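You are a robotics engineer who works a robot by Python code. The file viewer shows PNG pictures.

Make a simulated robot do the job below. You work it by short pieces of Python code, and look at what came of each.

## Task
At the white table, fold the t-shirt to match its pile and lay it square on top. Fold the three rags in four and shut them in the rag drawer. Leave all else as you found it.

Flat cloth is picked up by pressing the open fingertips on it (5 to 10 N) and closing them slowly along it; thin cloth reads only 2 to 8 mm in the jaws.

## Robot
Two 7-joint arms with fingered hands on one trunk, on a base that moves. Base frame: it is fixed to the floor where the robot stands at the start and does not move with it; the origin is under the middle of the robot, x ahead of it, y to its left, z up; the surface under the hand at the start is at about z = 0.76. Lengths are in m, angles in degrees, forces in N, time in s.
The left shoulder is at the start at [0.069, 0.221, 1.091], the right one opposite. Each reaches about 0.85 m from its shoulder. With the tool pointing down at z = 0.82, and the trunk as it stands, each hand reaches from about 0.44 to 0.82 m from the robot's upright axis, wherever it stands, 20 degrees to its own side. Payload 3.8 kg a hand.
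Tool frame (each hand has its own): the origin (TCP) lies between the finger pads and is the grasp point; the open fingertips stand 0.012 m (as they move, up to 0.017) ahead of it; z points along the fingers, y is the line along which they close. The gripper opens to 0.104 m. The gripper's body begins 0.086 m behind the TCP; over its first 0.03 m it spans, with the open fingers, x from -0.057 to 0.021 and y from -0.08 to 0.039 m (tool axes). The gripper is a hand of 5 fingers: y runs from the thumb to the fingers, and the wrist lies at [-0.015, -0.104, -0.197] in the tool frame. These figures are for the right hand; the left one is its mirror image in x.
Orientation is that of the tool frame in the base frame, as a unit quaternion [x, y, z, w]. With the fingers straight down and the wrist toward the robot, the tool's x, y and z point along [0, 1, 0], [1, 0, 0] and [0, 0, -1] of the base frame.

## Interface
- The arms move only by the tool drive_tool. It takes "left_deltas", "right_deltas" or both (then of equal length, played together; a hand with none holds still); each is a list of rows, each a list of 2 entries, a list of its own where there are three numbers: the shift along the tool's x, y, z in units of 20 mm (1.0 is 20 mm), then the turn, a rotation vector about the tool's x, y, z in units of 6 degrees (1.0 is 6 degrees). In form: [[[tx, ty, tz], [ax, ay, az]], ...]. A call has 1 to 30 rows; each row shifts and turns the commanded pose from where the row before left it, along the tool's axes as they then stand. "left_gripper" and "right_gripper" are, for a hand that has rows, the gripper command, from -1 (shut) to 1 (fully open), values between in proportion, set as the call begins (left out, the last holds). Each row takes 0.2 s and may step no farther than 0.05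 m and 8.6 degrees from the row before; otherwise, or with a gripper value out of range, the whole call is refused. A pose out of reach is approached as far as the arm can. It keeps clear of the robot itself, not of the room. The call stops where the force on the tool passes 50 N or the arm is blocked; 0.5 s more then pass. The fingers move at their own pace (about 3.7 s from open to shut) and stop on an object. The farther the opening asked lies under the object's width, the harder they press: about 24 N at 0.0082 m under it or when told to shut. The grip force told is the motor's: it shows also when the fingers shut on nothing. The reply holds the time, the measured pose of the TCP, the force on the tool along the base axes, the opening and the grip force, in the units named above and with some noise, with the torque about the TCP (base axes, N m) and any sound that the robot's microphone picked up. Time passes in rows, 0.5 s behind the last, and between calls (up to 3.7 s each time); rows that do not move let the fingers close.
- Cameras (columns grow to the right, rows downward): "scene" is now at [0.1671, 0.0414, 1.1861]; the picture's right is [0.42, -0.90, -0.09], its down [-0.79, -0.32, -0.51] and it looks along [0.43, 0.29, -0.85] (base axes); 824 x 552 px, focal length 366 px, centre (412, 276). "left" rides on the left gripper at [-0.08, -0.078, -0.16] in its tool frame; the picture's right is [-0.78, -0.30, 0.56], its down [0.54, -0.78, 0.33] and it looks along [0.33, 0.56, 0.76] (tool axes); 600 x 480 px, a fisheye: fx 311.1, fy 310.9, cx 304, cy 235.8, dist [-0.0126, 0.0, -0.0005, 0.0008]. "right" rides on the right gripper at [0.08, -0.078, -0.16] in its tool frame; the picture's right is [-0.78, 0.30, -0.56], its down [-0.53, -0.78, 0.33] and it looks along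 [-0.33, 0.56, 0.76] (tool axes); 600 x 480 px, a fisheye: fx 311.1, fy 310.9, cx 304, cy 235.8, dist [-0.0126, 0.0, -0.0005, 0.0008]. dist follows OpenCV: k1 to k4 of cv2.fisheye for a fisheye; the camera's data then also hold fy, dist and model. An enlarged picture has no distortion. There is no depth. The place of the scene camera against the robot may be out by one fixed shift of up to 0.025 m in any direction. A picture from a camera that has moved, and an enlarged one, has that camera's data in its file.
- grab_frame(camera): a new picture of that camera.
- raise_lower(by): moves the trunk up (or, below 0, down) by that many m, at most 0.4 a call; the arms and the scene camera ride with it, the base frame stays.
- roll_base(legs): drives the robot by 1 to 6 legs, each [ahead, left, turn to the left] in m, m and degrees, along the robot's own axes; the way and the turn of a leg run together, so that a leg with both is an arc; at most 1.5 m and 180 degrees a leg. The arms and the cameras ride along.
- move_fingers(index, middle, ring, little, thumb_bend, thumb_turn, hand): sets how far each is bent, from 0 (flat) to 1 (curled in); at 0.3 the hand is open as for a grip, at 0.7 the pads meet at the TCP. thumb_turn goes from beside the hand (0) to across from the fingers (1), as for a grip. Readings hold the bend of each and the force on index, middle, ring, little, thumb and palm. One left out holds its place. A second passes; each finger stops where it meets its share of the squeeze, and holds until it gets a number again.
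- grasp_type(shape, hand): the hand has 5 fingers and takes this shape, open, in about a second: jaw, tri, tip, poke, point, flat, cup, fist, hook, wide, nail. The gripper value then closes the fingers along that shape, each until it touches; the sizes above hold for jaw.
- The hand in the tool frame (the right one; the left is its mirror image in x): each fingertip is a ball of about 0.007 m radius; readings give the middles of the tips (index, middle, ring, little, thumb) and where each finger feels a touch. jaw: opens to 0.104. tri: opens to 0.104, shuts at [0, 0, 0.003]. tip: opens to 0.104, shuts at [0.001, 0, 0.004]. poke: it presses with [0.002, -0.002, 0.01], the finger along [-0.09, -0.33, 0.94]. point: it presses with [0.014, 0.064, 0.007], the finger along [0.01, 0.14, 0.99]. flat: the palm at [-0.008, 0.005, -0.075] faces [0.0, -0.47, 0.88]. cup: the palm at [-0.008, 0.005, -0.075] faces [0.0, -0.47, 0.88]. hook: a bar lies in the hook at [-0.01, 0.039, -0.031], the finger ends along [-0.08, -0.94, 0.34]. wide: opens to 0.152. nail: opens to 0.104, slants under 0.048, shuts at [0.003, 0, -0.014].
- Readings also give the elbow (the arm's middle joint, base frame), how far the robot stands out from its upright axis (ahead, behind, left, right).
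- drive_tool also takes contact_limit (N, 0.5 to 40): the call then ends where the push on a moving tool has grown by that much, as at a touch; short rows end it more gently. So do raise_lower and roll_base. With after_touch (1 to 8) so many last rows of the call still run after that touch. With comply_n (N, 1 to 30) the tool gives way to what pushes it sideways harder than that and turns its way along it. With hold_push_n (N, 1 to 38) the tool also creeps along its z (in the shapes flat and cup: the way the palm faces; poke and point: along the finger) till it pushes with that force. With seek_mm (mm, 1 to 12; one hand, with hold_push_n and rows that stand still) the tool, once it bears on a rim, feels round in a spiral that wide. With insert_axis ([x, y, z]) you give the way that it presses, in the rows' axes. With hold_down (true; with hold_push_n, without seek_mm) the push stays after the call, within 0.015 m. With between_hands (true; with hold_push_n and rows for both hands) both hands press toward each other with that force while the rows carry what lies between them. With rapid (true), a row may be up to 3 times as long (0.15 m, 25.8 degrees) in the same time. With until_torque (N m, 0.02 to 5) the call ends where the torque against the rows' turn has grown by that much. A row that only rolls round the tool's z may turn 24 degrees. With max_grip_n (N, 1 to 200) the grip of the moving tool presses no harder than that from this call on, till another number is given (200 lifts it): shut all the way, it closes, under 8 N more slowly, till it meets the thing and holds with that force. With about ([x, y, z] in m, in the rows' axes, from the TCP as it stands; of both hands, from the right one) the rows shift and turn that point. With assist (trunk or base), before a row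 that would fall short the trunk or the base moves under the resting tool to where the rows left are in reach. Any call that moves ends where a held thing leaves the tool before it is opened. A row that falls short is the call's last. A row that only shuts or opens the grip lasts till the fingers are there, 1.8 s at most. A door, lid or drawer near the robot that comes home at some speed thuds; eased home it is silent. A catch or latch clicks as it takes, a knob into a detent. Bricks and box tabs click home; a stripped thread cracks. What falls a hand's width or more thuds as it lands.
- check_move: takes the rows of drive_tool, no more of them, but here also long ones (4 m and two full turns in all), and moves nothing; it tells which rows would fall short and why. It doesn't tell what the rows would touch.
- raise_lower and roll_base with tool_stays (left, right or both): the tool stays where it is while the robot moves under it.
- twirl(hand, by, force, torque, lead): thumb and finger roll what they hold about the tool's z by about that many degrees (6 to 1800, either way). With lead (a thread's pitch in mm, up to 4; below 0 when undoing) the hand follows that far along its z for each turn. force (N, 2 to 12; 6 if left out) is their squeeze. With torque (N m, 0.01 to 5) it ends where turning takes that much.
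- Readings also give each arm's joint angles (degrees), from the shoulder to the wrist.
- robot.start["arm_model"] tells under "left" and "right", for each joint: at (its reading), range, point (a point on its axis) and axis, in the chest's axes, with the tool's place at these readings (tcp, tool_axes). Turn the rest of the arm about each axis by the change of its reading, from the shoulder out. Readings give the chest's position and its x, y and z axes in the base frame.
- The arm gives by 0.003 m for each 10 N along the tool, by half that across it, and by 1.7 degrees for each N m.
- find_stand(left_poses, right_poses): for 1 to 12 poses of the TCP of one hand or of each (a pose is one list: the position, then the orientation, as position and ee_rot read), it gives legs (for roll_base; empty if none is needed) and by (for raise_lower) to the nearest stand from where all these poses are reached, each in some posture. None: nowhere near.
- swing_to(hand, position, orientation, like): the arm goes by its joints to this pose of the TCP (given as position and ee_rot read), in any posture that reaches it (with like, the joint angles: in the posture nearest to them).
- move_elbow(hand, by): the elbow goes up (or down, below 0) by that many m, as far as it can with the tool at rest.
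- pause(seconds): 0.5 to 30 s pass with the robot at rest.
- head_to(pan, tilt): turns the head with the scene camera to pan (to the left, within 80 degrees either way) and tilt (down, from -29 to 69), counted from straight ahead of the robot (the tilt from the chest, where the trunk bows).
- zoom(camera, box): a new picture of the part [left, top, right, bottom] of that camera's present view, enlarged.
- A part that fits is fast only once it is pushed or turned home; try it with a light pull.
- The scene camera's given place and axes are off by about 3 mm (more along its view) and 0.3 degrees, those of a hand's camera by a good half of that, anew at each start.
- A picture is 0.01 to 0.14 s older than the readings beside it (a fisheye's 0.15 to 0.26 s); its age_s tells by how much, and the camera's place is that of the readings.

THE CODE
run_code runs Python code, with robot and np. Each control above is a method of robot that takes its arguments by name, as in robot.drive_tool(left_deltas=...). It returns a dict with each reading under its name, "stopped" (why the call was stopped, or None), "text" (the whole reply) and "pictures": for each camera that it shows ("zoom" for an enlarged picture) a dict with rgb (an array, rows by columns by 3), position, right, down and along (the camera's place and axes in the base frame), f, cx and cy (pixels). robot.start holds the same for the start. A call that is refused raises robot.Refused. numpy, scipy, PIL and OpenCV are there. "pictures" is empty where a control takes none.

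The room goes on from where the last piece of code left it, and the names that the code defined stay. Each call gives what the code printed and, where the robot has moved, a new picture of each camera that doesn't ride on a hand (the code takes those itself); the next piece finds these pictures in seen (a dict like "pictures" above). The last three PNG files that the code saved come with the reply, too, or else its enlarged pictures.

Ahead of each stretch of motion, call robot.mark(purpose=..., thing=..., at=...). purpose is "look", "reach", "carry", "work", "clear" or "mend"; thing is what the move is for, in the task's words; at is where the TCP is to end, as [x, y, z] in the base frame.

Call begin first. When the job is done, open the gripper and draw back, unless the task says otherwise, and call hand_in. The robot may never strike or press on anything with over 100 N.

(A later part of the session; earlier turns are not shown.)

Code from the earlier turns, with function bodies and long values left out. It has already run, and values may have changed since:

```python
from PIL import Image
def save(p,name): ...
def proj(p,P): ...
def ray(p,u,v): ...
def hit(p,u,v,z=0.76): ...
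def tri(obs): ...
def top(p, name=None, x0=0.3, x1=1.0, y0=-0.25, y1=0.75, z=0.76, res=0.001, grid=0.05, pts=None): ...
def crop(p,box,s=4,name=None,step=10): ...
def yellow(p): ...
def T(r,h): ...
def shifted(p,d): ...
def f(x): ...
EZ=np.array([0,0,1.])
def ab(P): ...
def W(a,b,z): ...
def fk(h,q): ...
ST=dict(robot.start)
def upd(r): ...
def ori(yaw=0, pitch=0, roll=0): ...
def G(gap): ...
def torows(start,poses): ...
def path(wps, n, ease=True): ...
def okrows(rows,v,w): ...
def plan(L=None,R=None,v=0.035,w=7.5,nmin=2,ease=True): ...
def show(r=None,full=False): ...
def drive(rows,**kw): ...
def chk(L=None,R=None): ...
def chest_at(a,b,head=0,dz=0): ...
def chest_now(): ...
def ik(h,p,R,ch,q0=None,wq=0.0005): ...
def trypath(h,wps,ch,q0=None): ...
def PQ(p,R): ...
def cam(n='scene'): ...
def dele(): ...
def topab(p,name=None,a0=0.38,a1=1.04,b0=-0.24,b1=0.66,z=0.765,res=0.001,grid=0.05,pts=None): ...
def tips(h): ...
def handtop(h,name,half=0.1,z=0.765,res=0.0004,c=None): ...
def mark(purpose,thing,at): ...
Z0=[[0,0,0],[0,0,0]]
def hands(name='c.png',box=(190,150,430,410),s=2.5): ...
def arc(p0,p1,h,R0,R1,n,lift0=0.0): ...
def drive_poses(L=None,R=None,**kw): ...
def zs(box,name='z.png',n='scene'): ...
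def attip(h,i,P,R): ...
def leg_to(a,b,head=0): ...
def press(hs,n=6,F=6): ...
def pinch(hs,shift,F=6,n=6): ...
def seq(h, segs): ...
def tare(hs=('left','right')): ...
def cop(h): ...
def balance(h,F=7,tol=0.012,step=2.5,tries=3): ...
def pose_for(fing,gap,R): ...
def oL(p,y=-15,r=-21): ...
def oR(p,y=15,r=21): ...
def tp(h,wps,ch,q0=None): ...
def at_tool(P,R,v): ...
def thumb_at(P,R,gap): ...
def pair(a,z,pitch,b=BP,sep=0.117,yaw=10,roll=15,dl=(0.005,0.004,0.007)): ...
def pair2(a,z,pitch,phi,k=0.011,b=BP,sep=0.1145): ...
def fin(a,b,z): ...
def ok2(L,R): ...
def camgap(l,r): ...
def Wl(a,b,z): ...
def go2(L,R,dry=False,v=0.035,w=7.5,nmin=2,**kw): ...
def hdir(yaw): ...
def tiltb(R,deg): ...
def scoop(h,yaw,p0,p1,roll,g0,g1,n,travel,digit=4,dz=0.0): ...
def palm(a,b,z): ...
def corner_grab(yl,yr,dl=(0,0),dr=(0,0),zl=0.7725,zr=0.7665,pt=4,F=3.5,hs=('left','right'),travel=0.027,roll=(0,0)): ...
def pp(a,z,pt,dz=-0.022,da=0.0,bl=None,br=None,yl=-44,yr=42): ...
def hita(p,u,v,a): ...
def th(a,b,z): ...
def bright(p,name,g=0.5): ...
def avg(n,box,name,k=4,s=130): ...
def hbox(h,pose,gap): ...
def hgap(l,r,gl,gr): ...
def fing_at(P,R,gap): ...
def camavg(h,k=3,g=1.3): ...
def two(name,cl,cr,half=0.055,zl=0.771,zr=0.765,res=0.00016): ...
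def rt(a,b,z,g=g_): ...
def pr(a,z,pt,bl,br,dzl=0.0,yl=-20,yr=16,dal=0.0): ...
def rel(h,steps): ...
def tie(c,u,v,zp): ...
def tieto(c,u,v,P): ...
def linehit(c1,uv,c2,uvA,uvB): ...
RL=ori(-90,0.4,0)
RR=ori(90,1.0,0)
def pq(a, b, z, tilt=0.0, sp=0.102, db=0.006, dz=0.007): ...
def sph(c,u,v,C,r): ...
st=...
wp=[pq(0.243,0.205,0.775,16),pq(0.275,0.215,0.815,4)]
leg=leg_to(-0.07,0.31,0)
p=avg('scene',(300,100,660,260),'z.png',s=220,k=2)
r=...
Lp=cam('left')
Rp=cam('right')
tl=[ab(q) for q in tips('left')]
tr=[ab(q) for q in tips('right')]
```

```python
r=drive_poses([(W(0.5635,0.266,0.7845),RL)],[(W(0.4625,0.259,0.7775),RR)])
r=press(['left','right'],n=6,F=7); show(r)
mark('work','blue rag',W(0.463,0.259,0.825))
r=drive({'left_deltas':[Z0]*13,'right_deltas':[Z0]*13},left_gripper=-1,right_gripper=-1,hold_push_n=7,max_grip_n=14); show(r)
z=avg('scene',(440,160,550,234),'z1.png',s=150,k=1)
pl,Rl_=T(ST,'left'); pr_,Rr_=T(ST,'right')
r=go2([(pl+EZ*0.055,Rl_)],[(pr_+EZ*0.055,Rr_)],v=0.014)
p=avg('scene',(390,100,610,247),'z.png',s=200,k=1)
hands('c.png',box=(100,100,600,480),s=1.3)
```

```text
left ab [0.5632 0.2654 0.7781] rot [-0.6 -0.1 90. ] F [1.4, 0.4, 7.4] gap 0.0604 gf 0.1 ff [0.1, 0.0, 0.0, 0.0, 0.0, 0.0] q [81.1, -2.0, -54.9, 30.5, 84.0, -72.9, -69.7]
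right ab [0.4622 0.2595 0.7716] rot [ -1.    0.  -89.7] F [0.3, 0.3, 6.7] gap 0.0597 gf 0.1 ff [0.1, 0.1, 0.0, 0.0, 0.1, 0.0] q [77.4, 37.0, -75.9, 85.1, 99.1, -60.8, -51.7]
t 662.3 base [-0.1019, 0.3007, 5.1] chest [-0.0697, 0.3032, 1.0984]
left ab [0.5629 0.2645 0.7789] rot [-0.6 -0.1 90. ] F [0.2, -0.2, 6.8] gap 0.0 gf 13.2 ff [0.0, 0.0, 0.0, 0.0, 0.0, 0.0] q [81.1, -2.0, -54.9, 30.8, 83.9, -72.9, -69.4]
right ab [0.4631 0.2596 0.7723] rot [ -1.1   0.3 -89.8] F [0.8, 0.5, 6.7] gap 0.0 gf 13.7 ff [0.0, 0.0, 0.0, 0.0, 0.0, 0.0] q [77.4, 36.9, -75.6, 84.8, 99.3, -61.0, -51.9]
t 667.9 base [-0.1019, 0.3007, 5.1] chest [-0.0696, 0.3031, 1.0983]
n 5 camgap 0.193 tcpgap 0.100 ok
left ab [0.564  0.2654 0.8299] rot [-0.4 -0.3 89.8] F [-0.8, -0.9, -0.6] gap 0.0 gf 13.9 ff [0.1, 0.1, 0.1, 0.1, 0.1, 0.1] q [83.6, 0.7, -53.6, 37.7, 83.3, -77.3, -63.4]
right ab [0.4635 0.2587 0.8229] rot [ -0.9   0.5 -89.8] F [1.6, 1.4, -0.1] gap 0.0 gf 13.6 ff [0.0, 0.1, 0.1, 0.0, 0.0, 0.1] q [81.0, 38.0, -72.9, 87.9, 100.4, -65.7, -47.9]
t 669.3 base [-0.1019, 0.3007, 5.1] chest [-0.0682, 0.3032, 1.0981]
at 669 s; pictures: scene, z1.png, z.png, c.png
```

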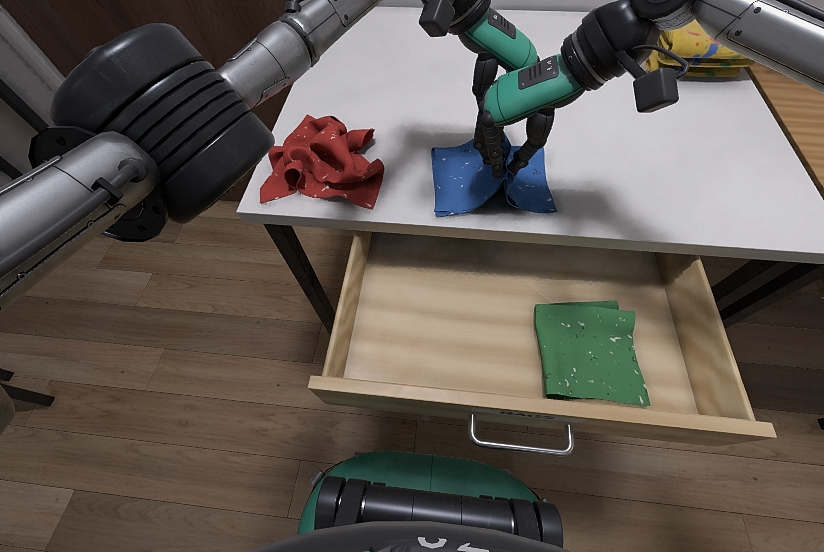

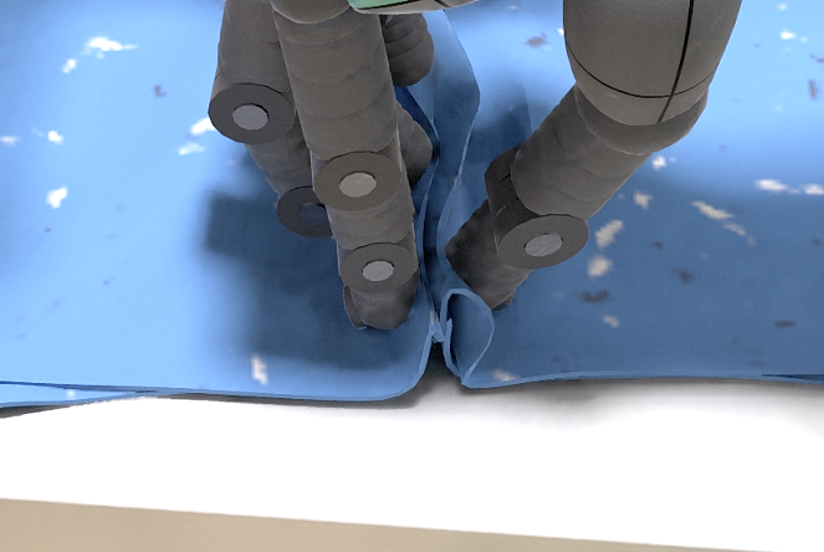

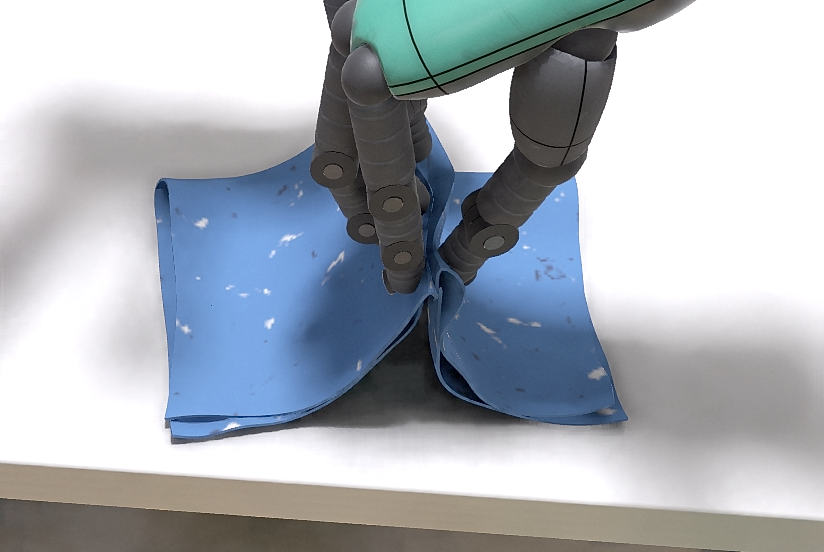

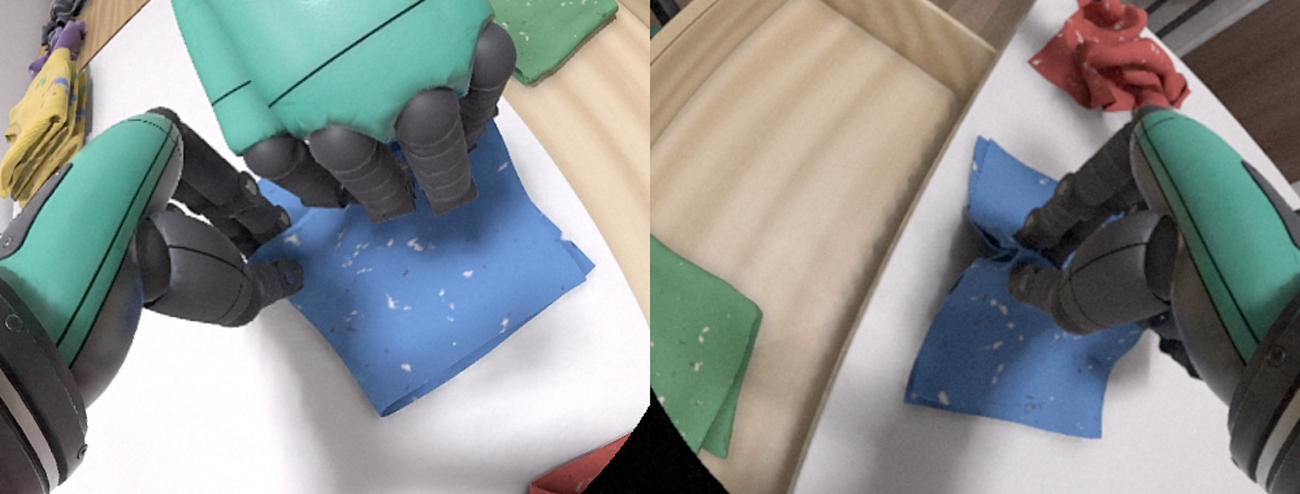

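```python
def pq(a,b,z,tilt=0.0,sp=0.100,db=0.005,dz=0.007):
    return (W(a+sp,b+db,z+dz),ori(-90,tilt,0)),(W(a,b,z),ori(90,-tilt,0))
mark('carry','blue rag',W(0.245,0.33,0.668))
wp=[pq(0.455,0.262,0.893),pq(0.38,0.295,0.903),pq(0.29,0.375,0.882),pq(0.25,0.42,0.835,-6),pq(0.246,0.426,0.795,-14)]
r=go2([w[0] for w in wp],[w[1] for w in wp],v=0.022)
ps=avg('scene',(250,230,470,400),'z.png',s=190,k=1)
hands('c.png',box=(100,100,600,480),s=1.3)
```

```text
n 27 camgap 0.189 tcpgap 0.100 ok
left ab [0.3459 0.4321 0.803 ] rot [11.4 10.7 89.8] F [-0.3, -0.4, -0.5] gap 0.0 gf 14.2 ff [0.0, 0.1, 0.1, 0.0, 0.1, 0.1] q [57.0, 48.8, -51.3, 117.3, 78.7, -84.9, -33.8]
right ab [0.2456 0.4266 0.7949] rot [-11.   11.2 -89.5] F [1.4, 0.9, 0.3] gap 0.0 gf 13.9 ff [0.1, 0.1, 0.0, 0.0, 0.1, 0.1] q [73.6, 33.9, -87.9, 123.2, 64.4, -40.2, -1.9]
t 675.5 base [-0.1019, 0.3007, 5.1] chest [-0.0679, 0.3032, 1.0976]
at 676 s; pictures: scene, z.png, c.png
```

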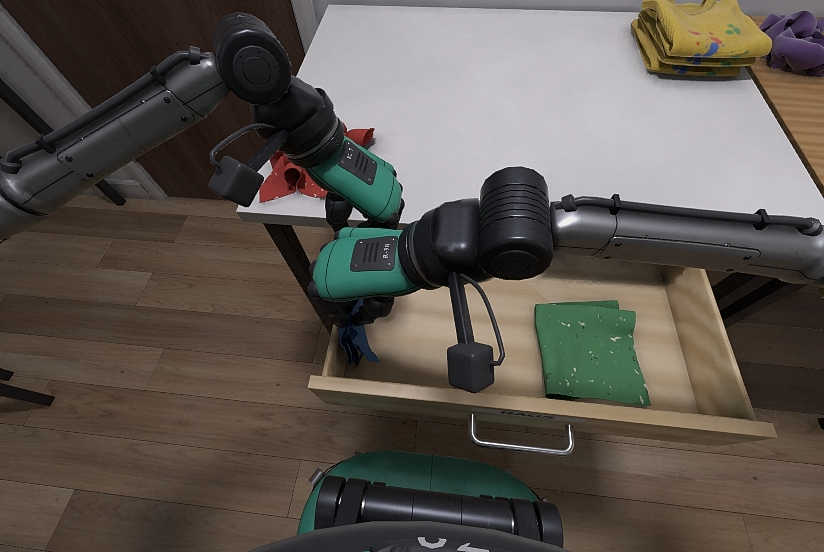

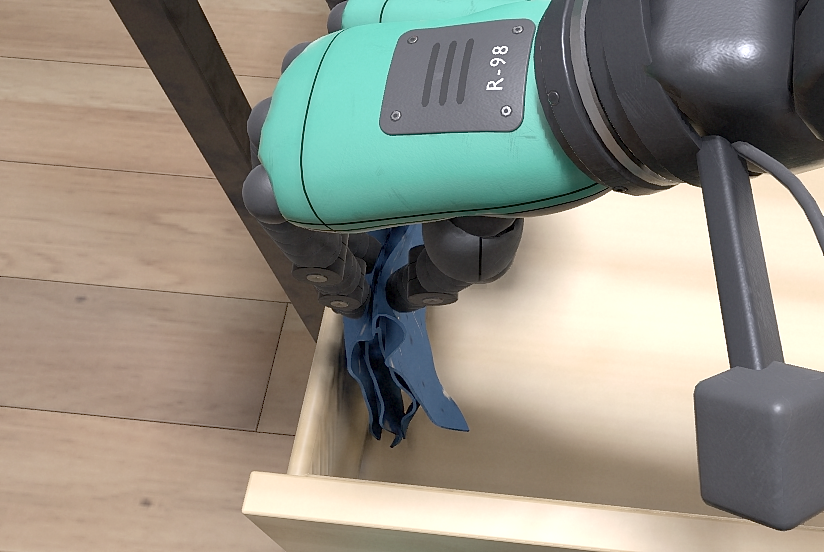

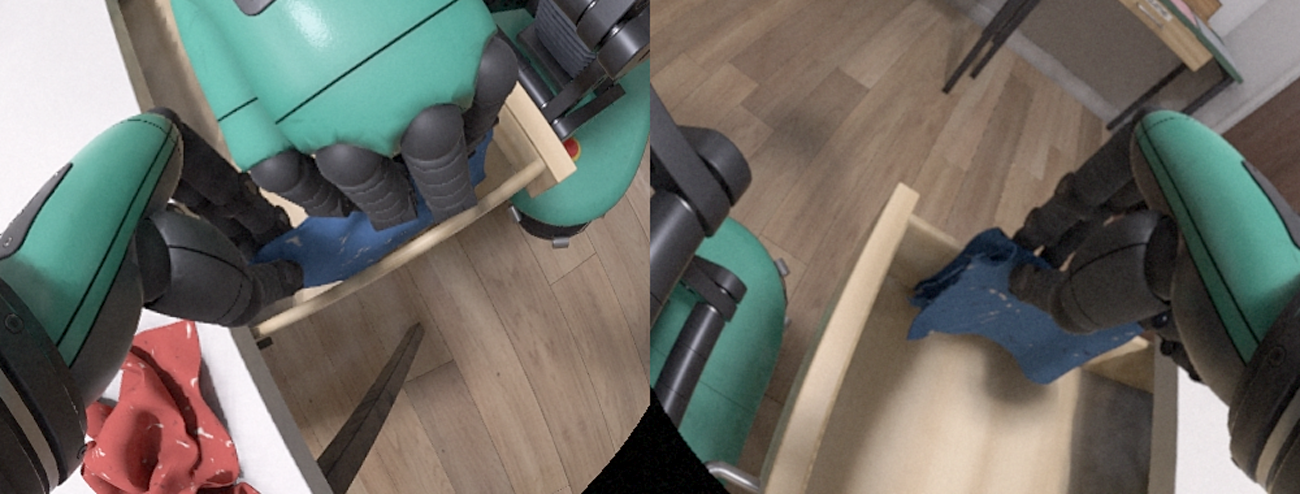

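```python
zr=avg('right',(180,250,390,410),'z2.png',s=110,k=3)
ps=avg('scene',(320,300,410,380),'z.png',s=130,k=3)
```

```text
at 676 s; pictures: z2.png, z.png
```

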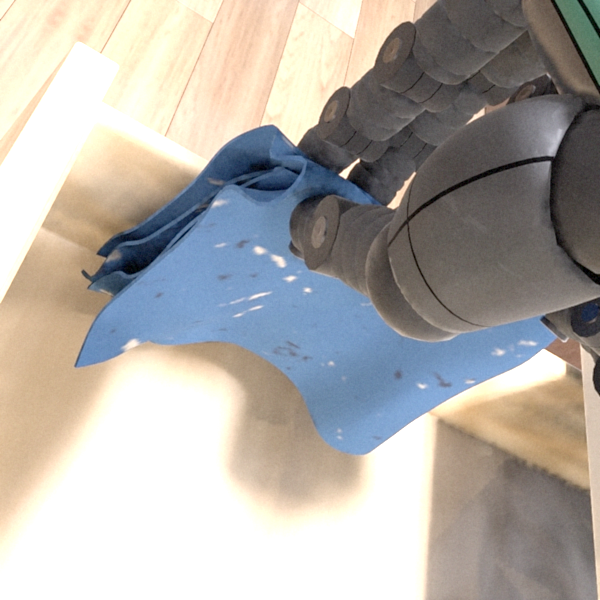

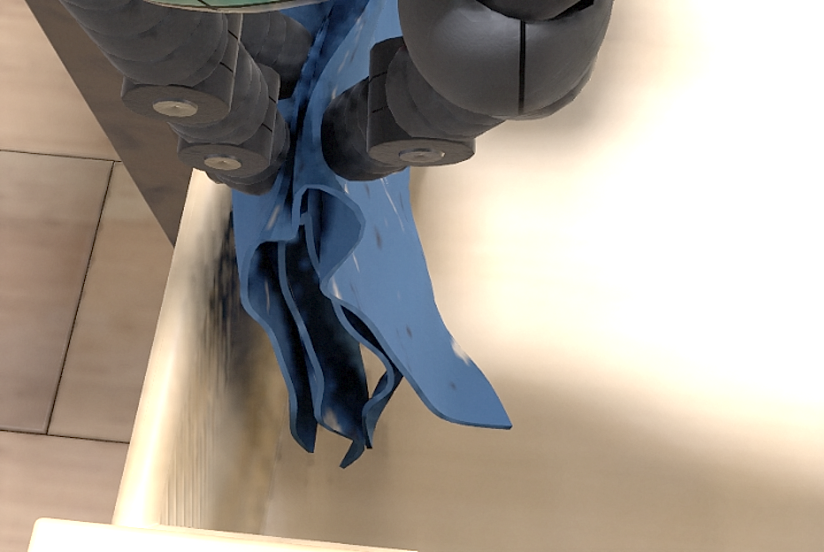

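```python
mark('carry','blue rag',W(0.246,0.335,0.668))
wp=[pq(0.250,0.432,0.848,-8),pq(0.252,0.475,0.866,-2),pq(0.252,0.518,0.850,0),pq(0.252,0.515,0.818,-4),pq(0.250,0.46,0.795,-14),pq(0.248,0.412,0.763,-22),pq(0.246,0.380,0.725,-26)]
r=go2([w[0] for w in wp],[w[1] for w in wp],v=0.02)
ps=avg('scene',(270,230,490,400),'z.png',s=190,k=1)
hands('c.png',box=(100,100,600,480),s=1.3)
```

```text
n 26 camgap 0.190 tcpgap 0.100 ok
left ab [0.3475 0.385  0.7324] rot [20.1 20.4 88.4] F [0.6, -0.7, -0.4] gap 0.0 gf 13.6 ff [0.0, 0.0, 0.1, 0.1, 0.1, 0.0] q [57.5, 33.9, -62.9, 108.4, 60.5, -89.2, -27.3]
right ab [0.2472 0.3793 0.7248] rot [-20.2  20.1 -88.3] F [1.1, 1.4, 0.4] gap 0.0 gf 14.2 ff [0.1, 0.1, 0.0, 0.0, 0.1, 0.1] q [68.8, 46.0, -98.7, 118.6, 89.7, -14.8, -40.6]
t 681.2 base [-0.1019, 0.3007, 5.1] chest [-0.0679, 0.3031, 1.0983]
at 682 s; pictures: scene, z.png, c.png
```

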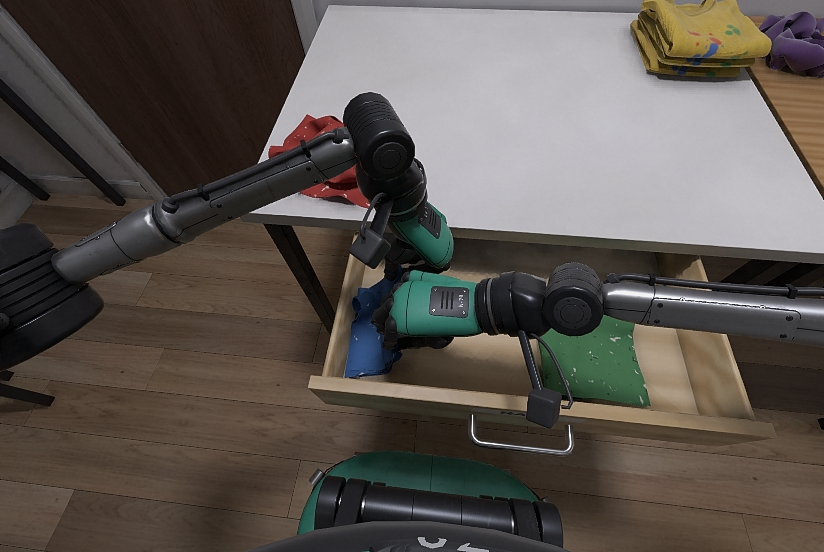

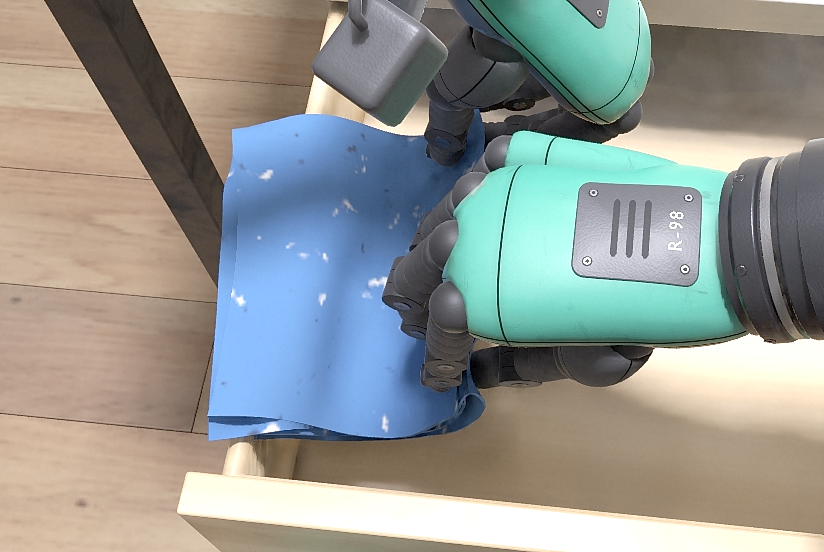

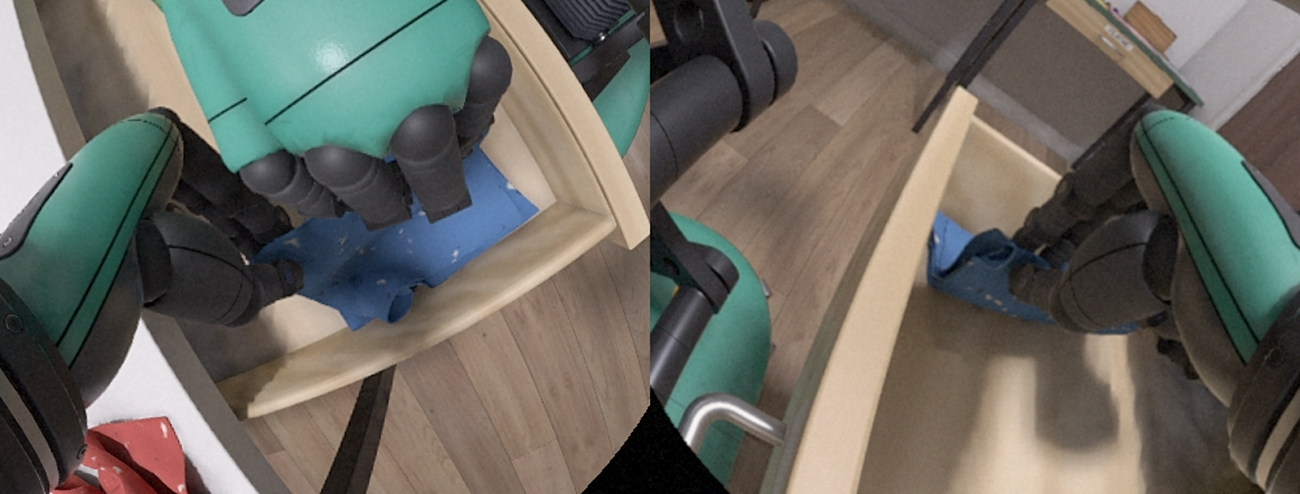

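```python
zr=avg('right',(200,240,380,400),'z2.png',s=110,k=2)
wp=[pq(0.244,0.352,0.692,-28),pq(0.243,0.333,0.673,-28),pq(0.243,0.326,0.668,-28)]
r=go2([w[0] for w in wp],[w[1] for w in wp],v=0.014,contact_limit=6)
ps=avg('scene',(300,230,520,400),'z.png',s=190,k=1)
hands('c.png',box=(100,100,600,480),s=1.3)
```

```text
n 8 camgap 0.192 tcpgap 0.100 ok
left ab [0.3425 0.3321 0.6748] rot [22.1 22.4 88. ] F [1.1, -0.2, 0.0] gap 0.0 gf 13.7 ff [0.0, 0.0, 0.0, 0.1, 0.1, 0.1] q [56.9, 23.3, -70.5, 97.6, 52.9, -85.4, -24.6]
right ab [0.2427 0.3272 0.6681] rot [-22.1  22.4 -88. ] F [0.7, 1.2, 0.7] gap 0.0 gf 13.8 ff [0.1, 0.0, 0.0, 0.0, 0.0, 0.0] q [47.1, 52.2, -83.1, 111.7, 118.0, -22.3, -83.3]
t 685.5 base [-0.1019, 0.3007, 5.1] chest [-0.068, 0.303, 1.0976]
at 685 s; pictures: scene, z2.png, z.png, c.png
```

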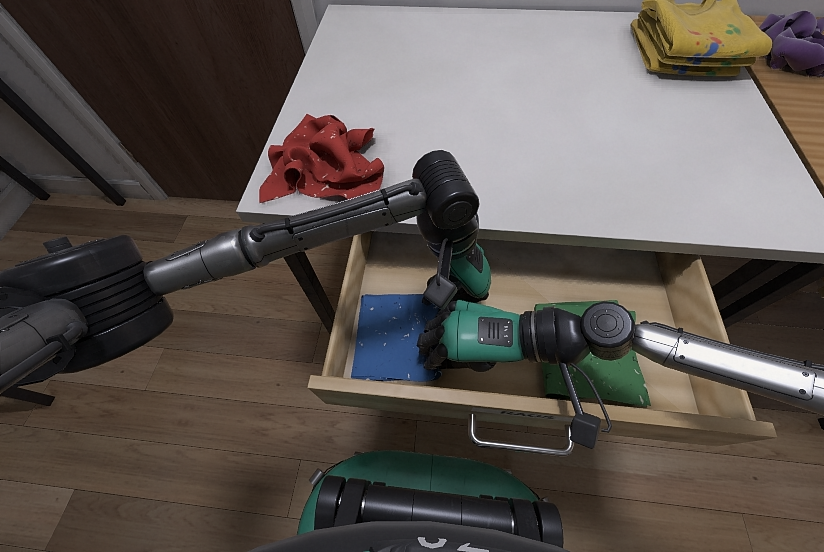

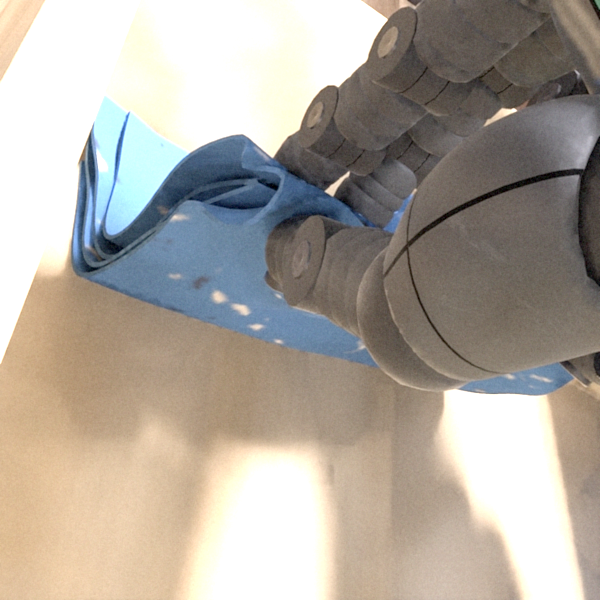

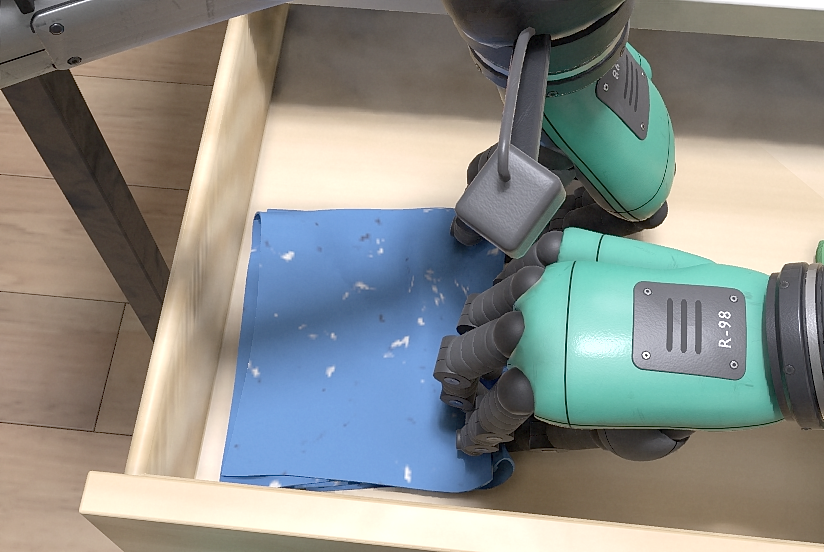

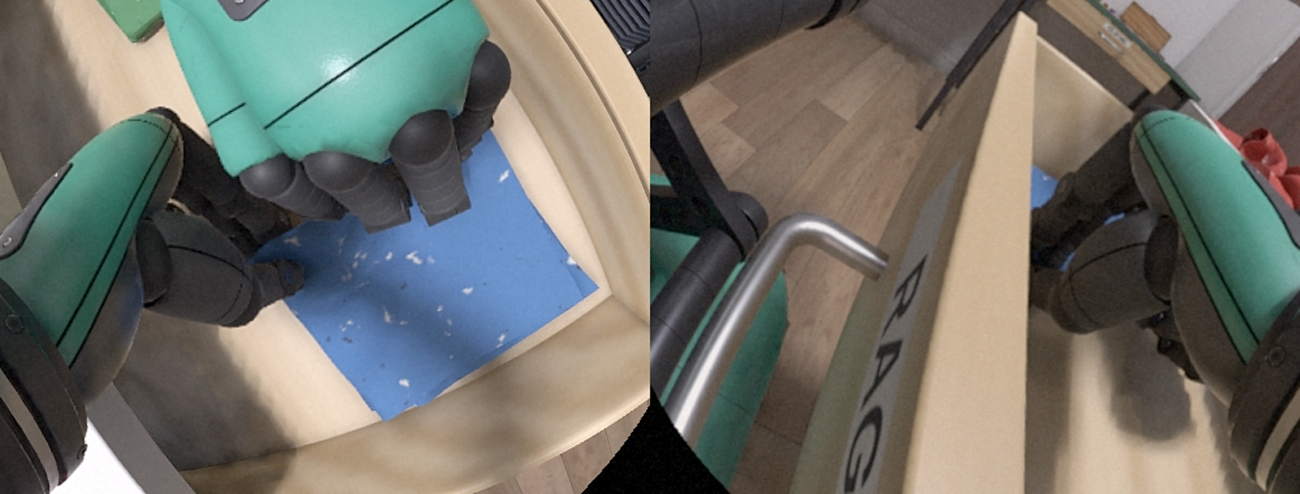

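```python
mark('clear','blue rag',W(0.243,0.277,0.735))
st=[(0,0,0),(0,-0.001,0),(0,-0.003,0.0),(0,-0.005,0.0),(0,-0.008,0.001),(0,-0.012,0.002),(0,-0.018,0.003),(0,-0.026,0.005),(0,-0.035,0.011),(0,-0.043,0.024),(0,-0.048,0.044),(0,-0.050,0.066)]
r=drive_poses(rel('left',st),rel('right',st),left_gripper=G(0.036),right_gripper=G(0.036)); show(r)
ps=avg('scene',(310,250,500,400),'z.png',s=190,k=1)
hands('c.png',box=(100,100,600,480),s=1.3)
pr2=avg('scene',(245,100,405,220),'z1.png',s=230,k=2)
```

```text
left ab [0.3429 0.2821 0.7411] rot [22.  22.3 88. ] F [0.7, -0.4, -0.1] gap 0.0352 gf 0.1 ff [0.0, 0.0, 0.1, 0.1, 0.0, 0.0] q [62.2, 14.8, -68.2, 97.0, 55.2, -93.7, -19.4]
right ab [0.2416 0.2765 0.7338] rot [-22.   22.3 -87.9] F [0.7, 0.5, 0.2] gap 0.0331 gf 0.0 ff [0.0, 0.1, 0.1, 0.1, 0.0, 0.1] q [49.1, 66.0, -78.2, 123.3, 122.6, -27.0, -81.7]
t 689.3 base [-0.1019, 0.3007, 5.1] chest [-0.0683, 0.303, 1.0987]
at 689 s; pictures: scene, z.png, c.png, z1.png
```

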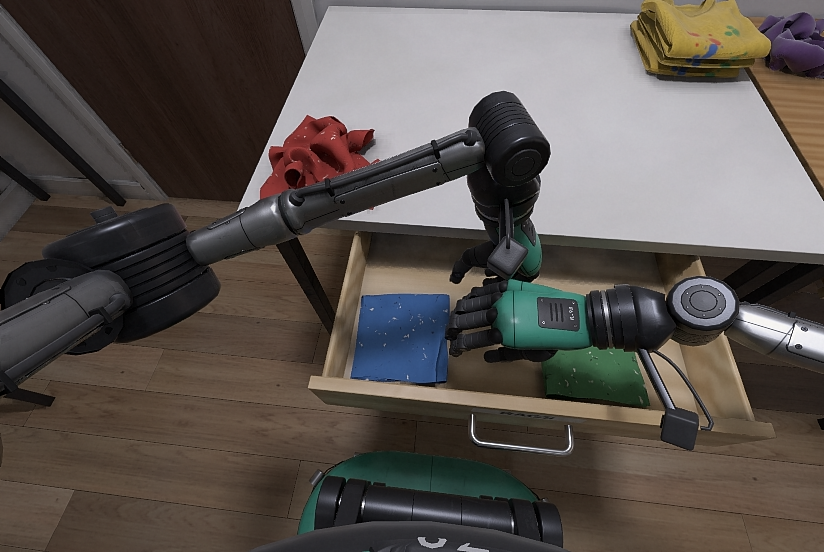

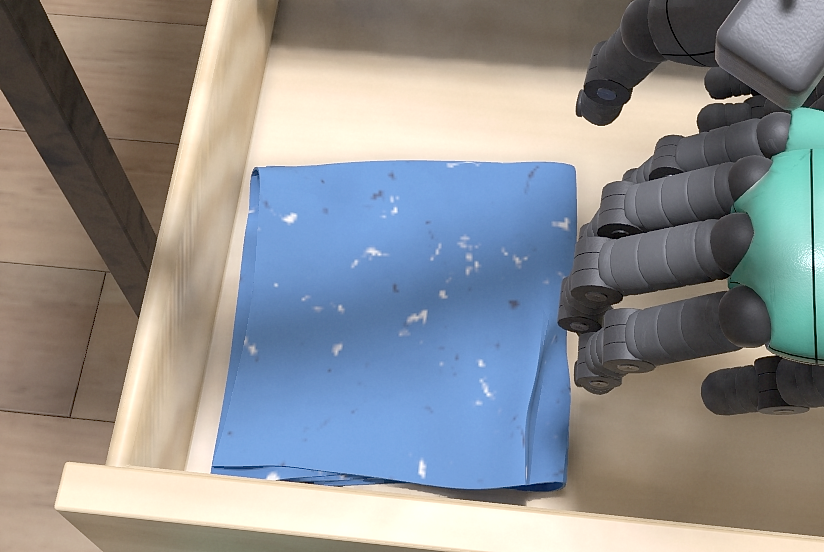

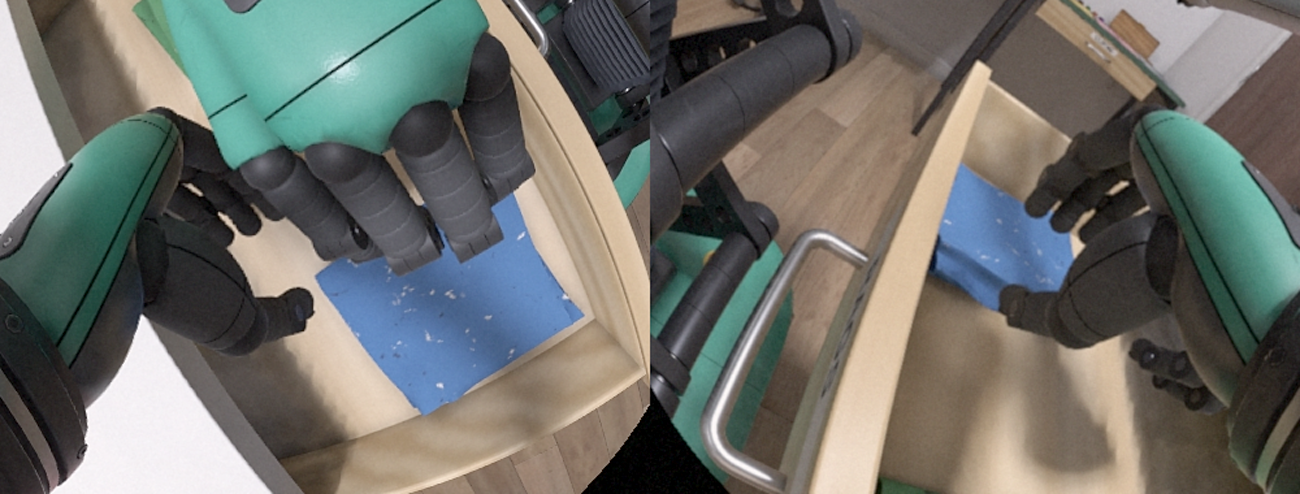

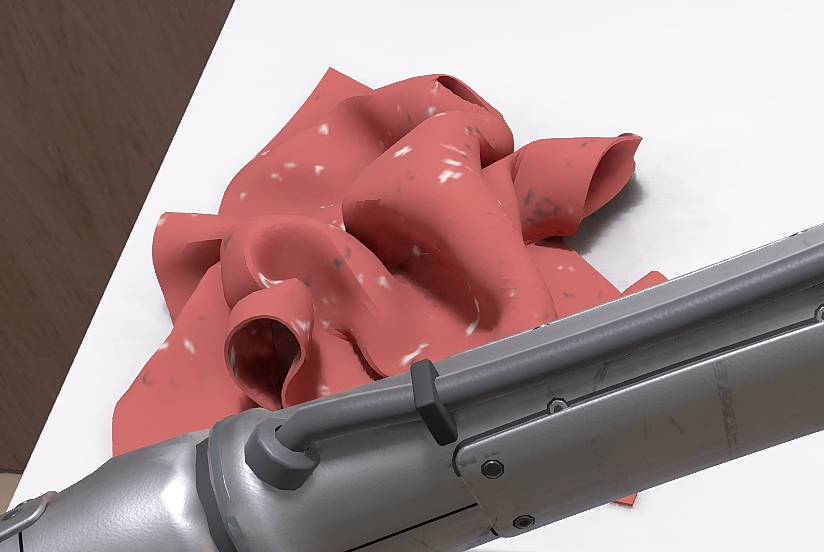

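```python
mark('reach','red rag',W(0.40,0.43,0.79))
RLc=ori(-24,45,0); RRc=ori(24,45,0)
Lw=[(W(0.345,0.30,0.80),ori(-85,-16)),(W(0.365,0.40,0.83),ori(-62,4)),(W(0.38,0.52,0.825),ori(-35,28)),(W(0.385,0.595,0.80),RLc)]
Rw=[(W(0.243,0.275,0.79),ori(82,18)),(W(0.28,0.285,0.82),ori(58,12)),(W(0.34,0.36,0.82),ori(32,28)),(W(0.383,0.432,0.793),RRc)]
print(tp('left',Lw,chest_now()),tp('right',Rw,chest_now()))
r=go2(Lw,Rw,left_gripper=G(0.06),right_gripper=G(0.06))
if r is not None:
    p=avg('scene',(235,100,415,230),'z.png',s=230,k=2)
    hands('c.png',box=(100,100,600,480),s=1.3)
    topab(p,'t.png',0.39,0.65,0.39,0.65,z=0.764,res=0.0004,grid=0.02)
```

```text
['0/108', '0/126', '0/133', '0/124'] ['0/137', '8/141', '0/135', '0/113']
n 17 camgap 0.154 tcpgap 0.102 right hand would fall short: row 8 (row 8: joint 4 at its end (1 is at the shoulder); short by 0.004 m and 3.0 degrees; another posture of the arm reaches the last pose; with assist the robot looks for a place from which the rows are in reach)
left fingertips at the last pose, as now bent (base frame): [[0.348, 0.614, 0.815], [0.354, 0.63, 0.815], [0.356, 0.646, 0.818], [0.355, 0.662, 0.828], [0.315, 0.632, 0.779]]
right fingertips at the last pose, as now bent (base frame): [[0.359, 0.48, 0.808
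at 689 s; pictures: scene
```

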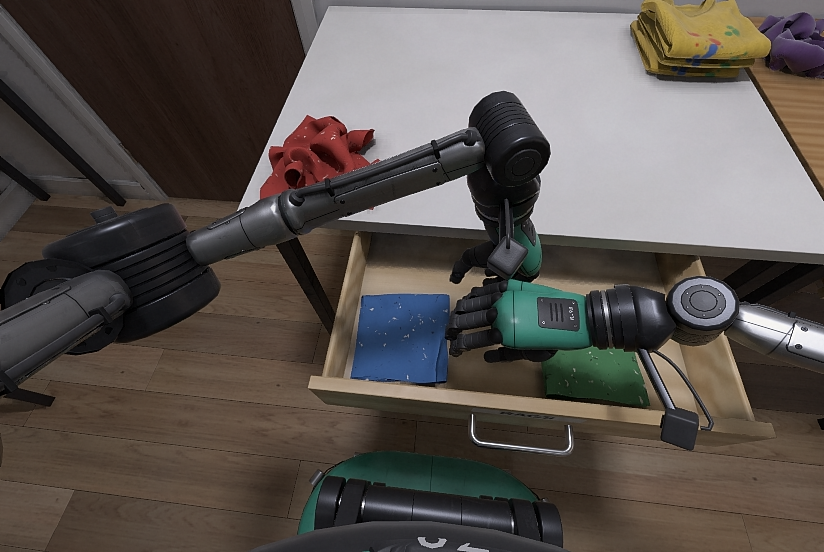

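```python
Lw=[(W(0.347,0.31,0.80),ori(-85,-16)),(W(0.368,0.44,0.83),ori(-60,6)),(W(0.38,0.54,0.825),ori(-35,30)),(W(0.385,0.595,0.80),RLc)]
Rw=[(W(0.247,0.282,0.785),ori(84,18)),(W(0.30,0.315,0.812),ori(60,14)),(W(0.355,0.385,0.815),ori(34,30)),(W(0.383,0.432,0.793),RRc)]
r=go2(Lw,Rw,left_gripper=G(0.06),right_gripper=G(0.06))
if r is not None:
    p=avg('scene',(235,100,415,230),'z.png',s=230,k=2)
    hands('c.png',box=(100,100,600,480),s=1.3)
    topab(p,'t.png',0.39,0.65,0.39,0.65,z=0.764,res=0.0004,grid=0.02)
```

```text
n 17 camgap 0.154 tcpgap 0.102 ok
left ab [0.3849 0.5943 0.8005] rot [-44.5  -9.5  22.6] F [1.2, 0.0, 0.1] gap 0.0595 gf 0.1 ff [0.1, 0.0, 0.0, 0.0, 0.0, 0.1] q [-22.6, 23.2, 22.9, 124.6, 95.8, -31.2, -64.7]
right ab [0.3831 0.433  0.7936] rot [-44.4   9.4 -23. ] F [0.2, 2.1, -0.7] gap 0.0631 gf 0.1 ff [0.0, 0.0, 0.0, 0.0, 0.1, 0.0] q [37.8, 21.0, -77.0, 113.9, -45.4, -58.8, 75.2]
t 693.5 base [-0.1019, 0.3007, 5.1] chest [-0.0681, 0.3032, 1.0978]
at 694 s; pictures: scene, z.png, c.png, t.png
```

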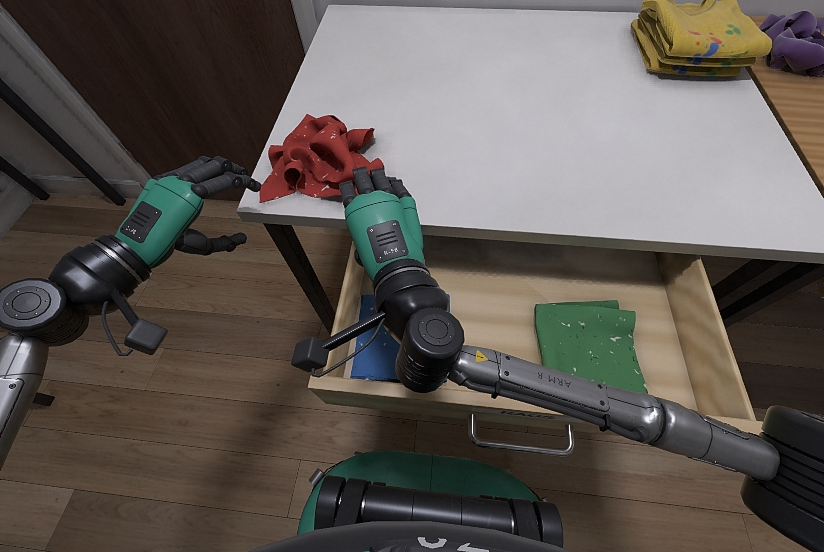

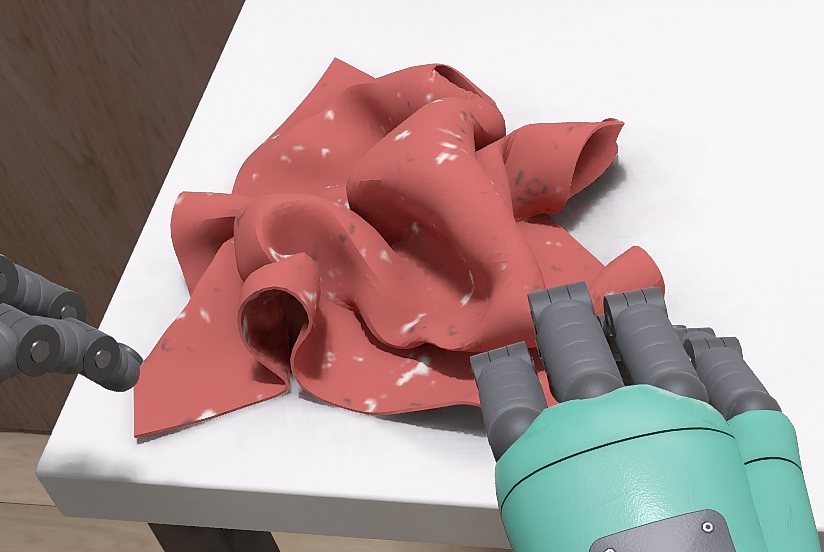

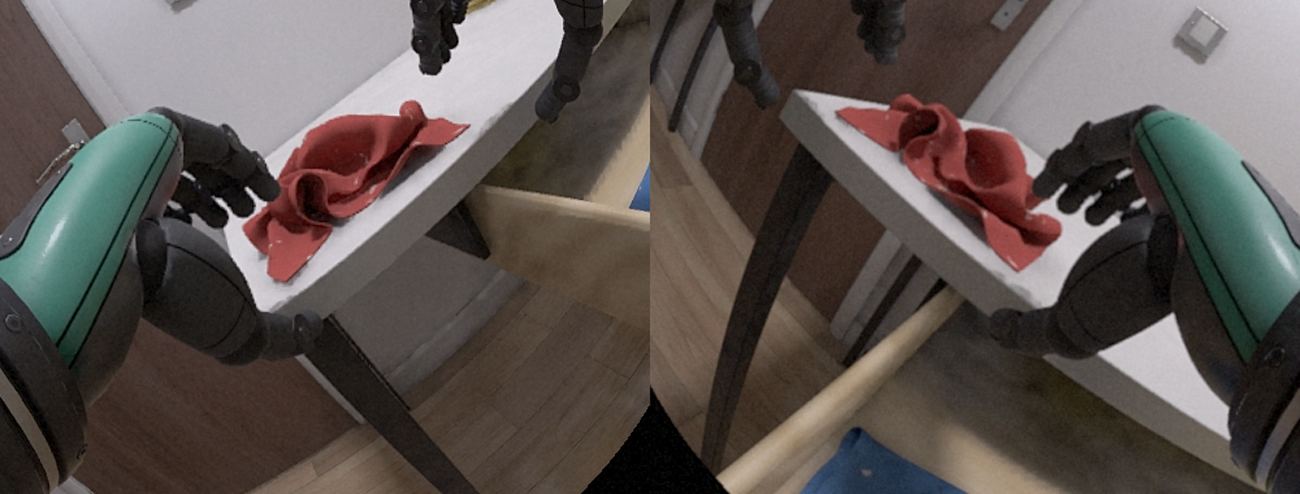

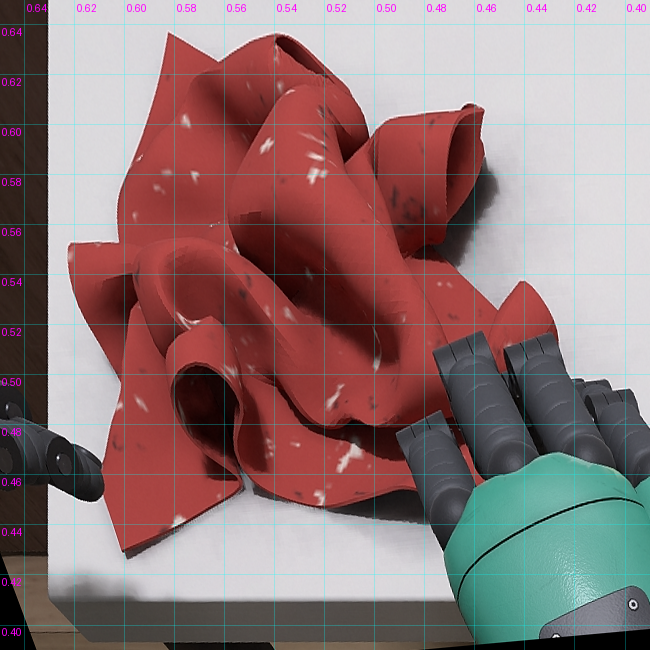

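```python
print(ST['left_elbow'],ST['right_elbow'], ab(np.array(ST['left_elbow'])))
zl=avg('left',(270,240,380,350),'z1.png',s=170,k=3); zr=avg('right',(230,220,340,330),'z2.png',s=170,k=3)
I1=topab(zl,None,0.39,0.50,0.54,0.65,z=0.771,res=0.0002,grid=0.01); I2=topab(zr,None,0.39,0.50,0.39,0.50,z=0.765,res=0.0002,grid=0.01)
Image.fromarray(np.hstack([np.asarray(I1)[:550,:550],np.asarray(I2)[:550,:550]])).save('t.png')
```

```text
[-0.1879, 0.6402, 0.8571] [0.127, 0.0209, 0.8381] [-0.13138788  0.65414041  0.8571    ]
at 694 s; pictures: z1.png, z2.png, t.png
```

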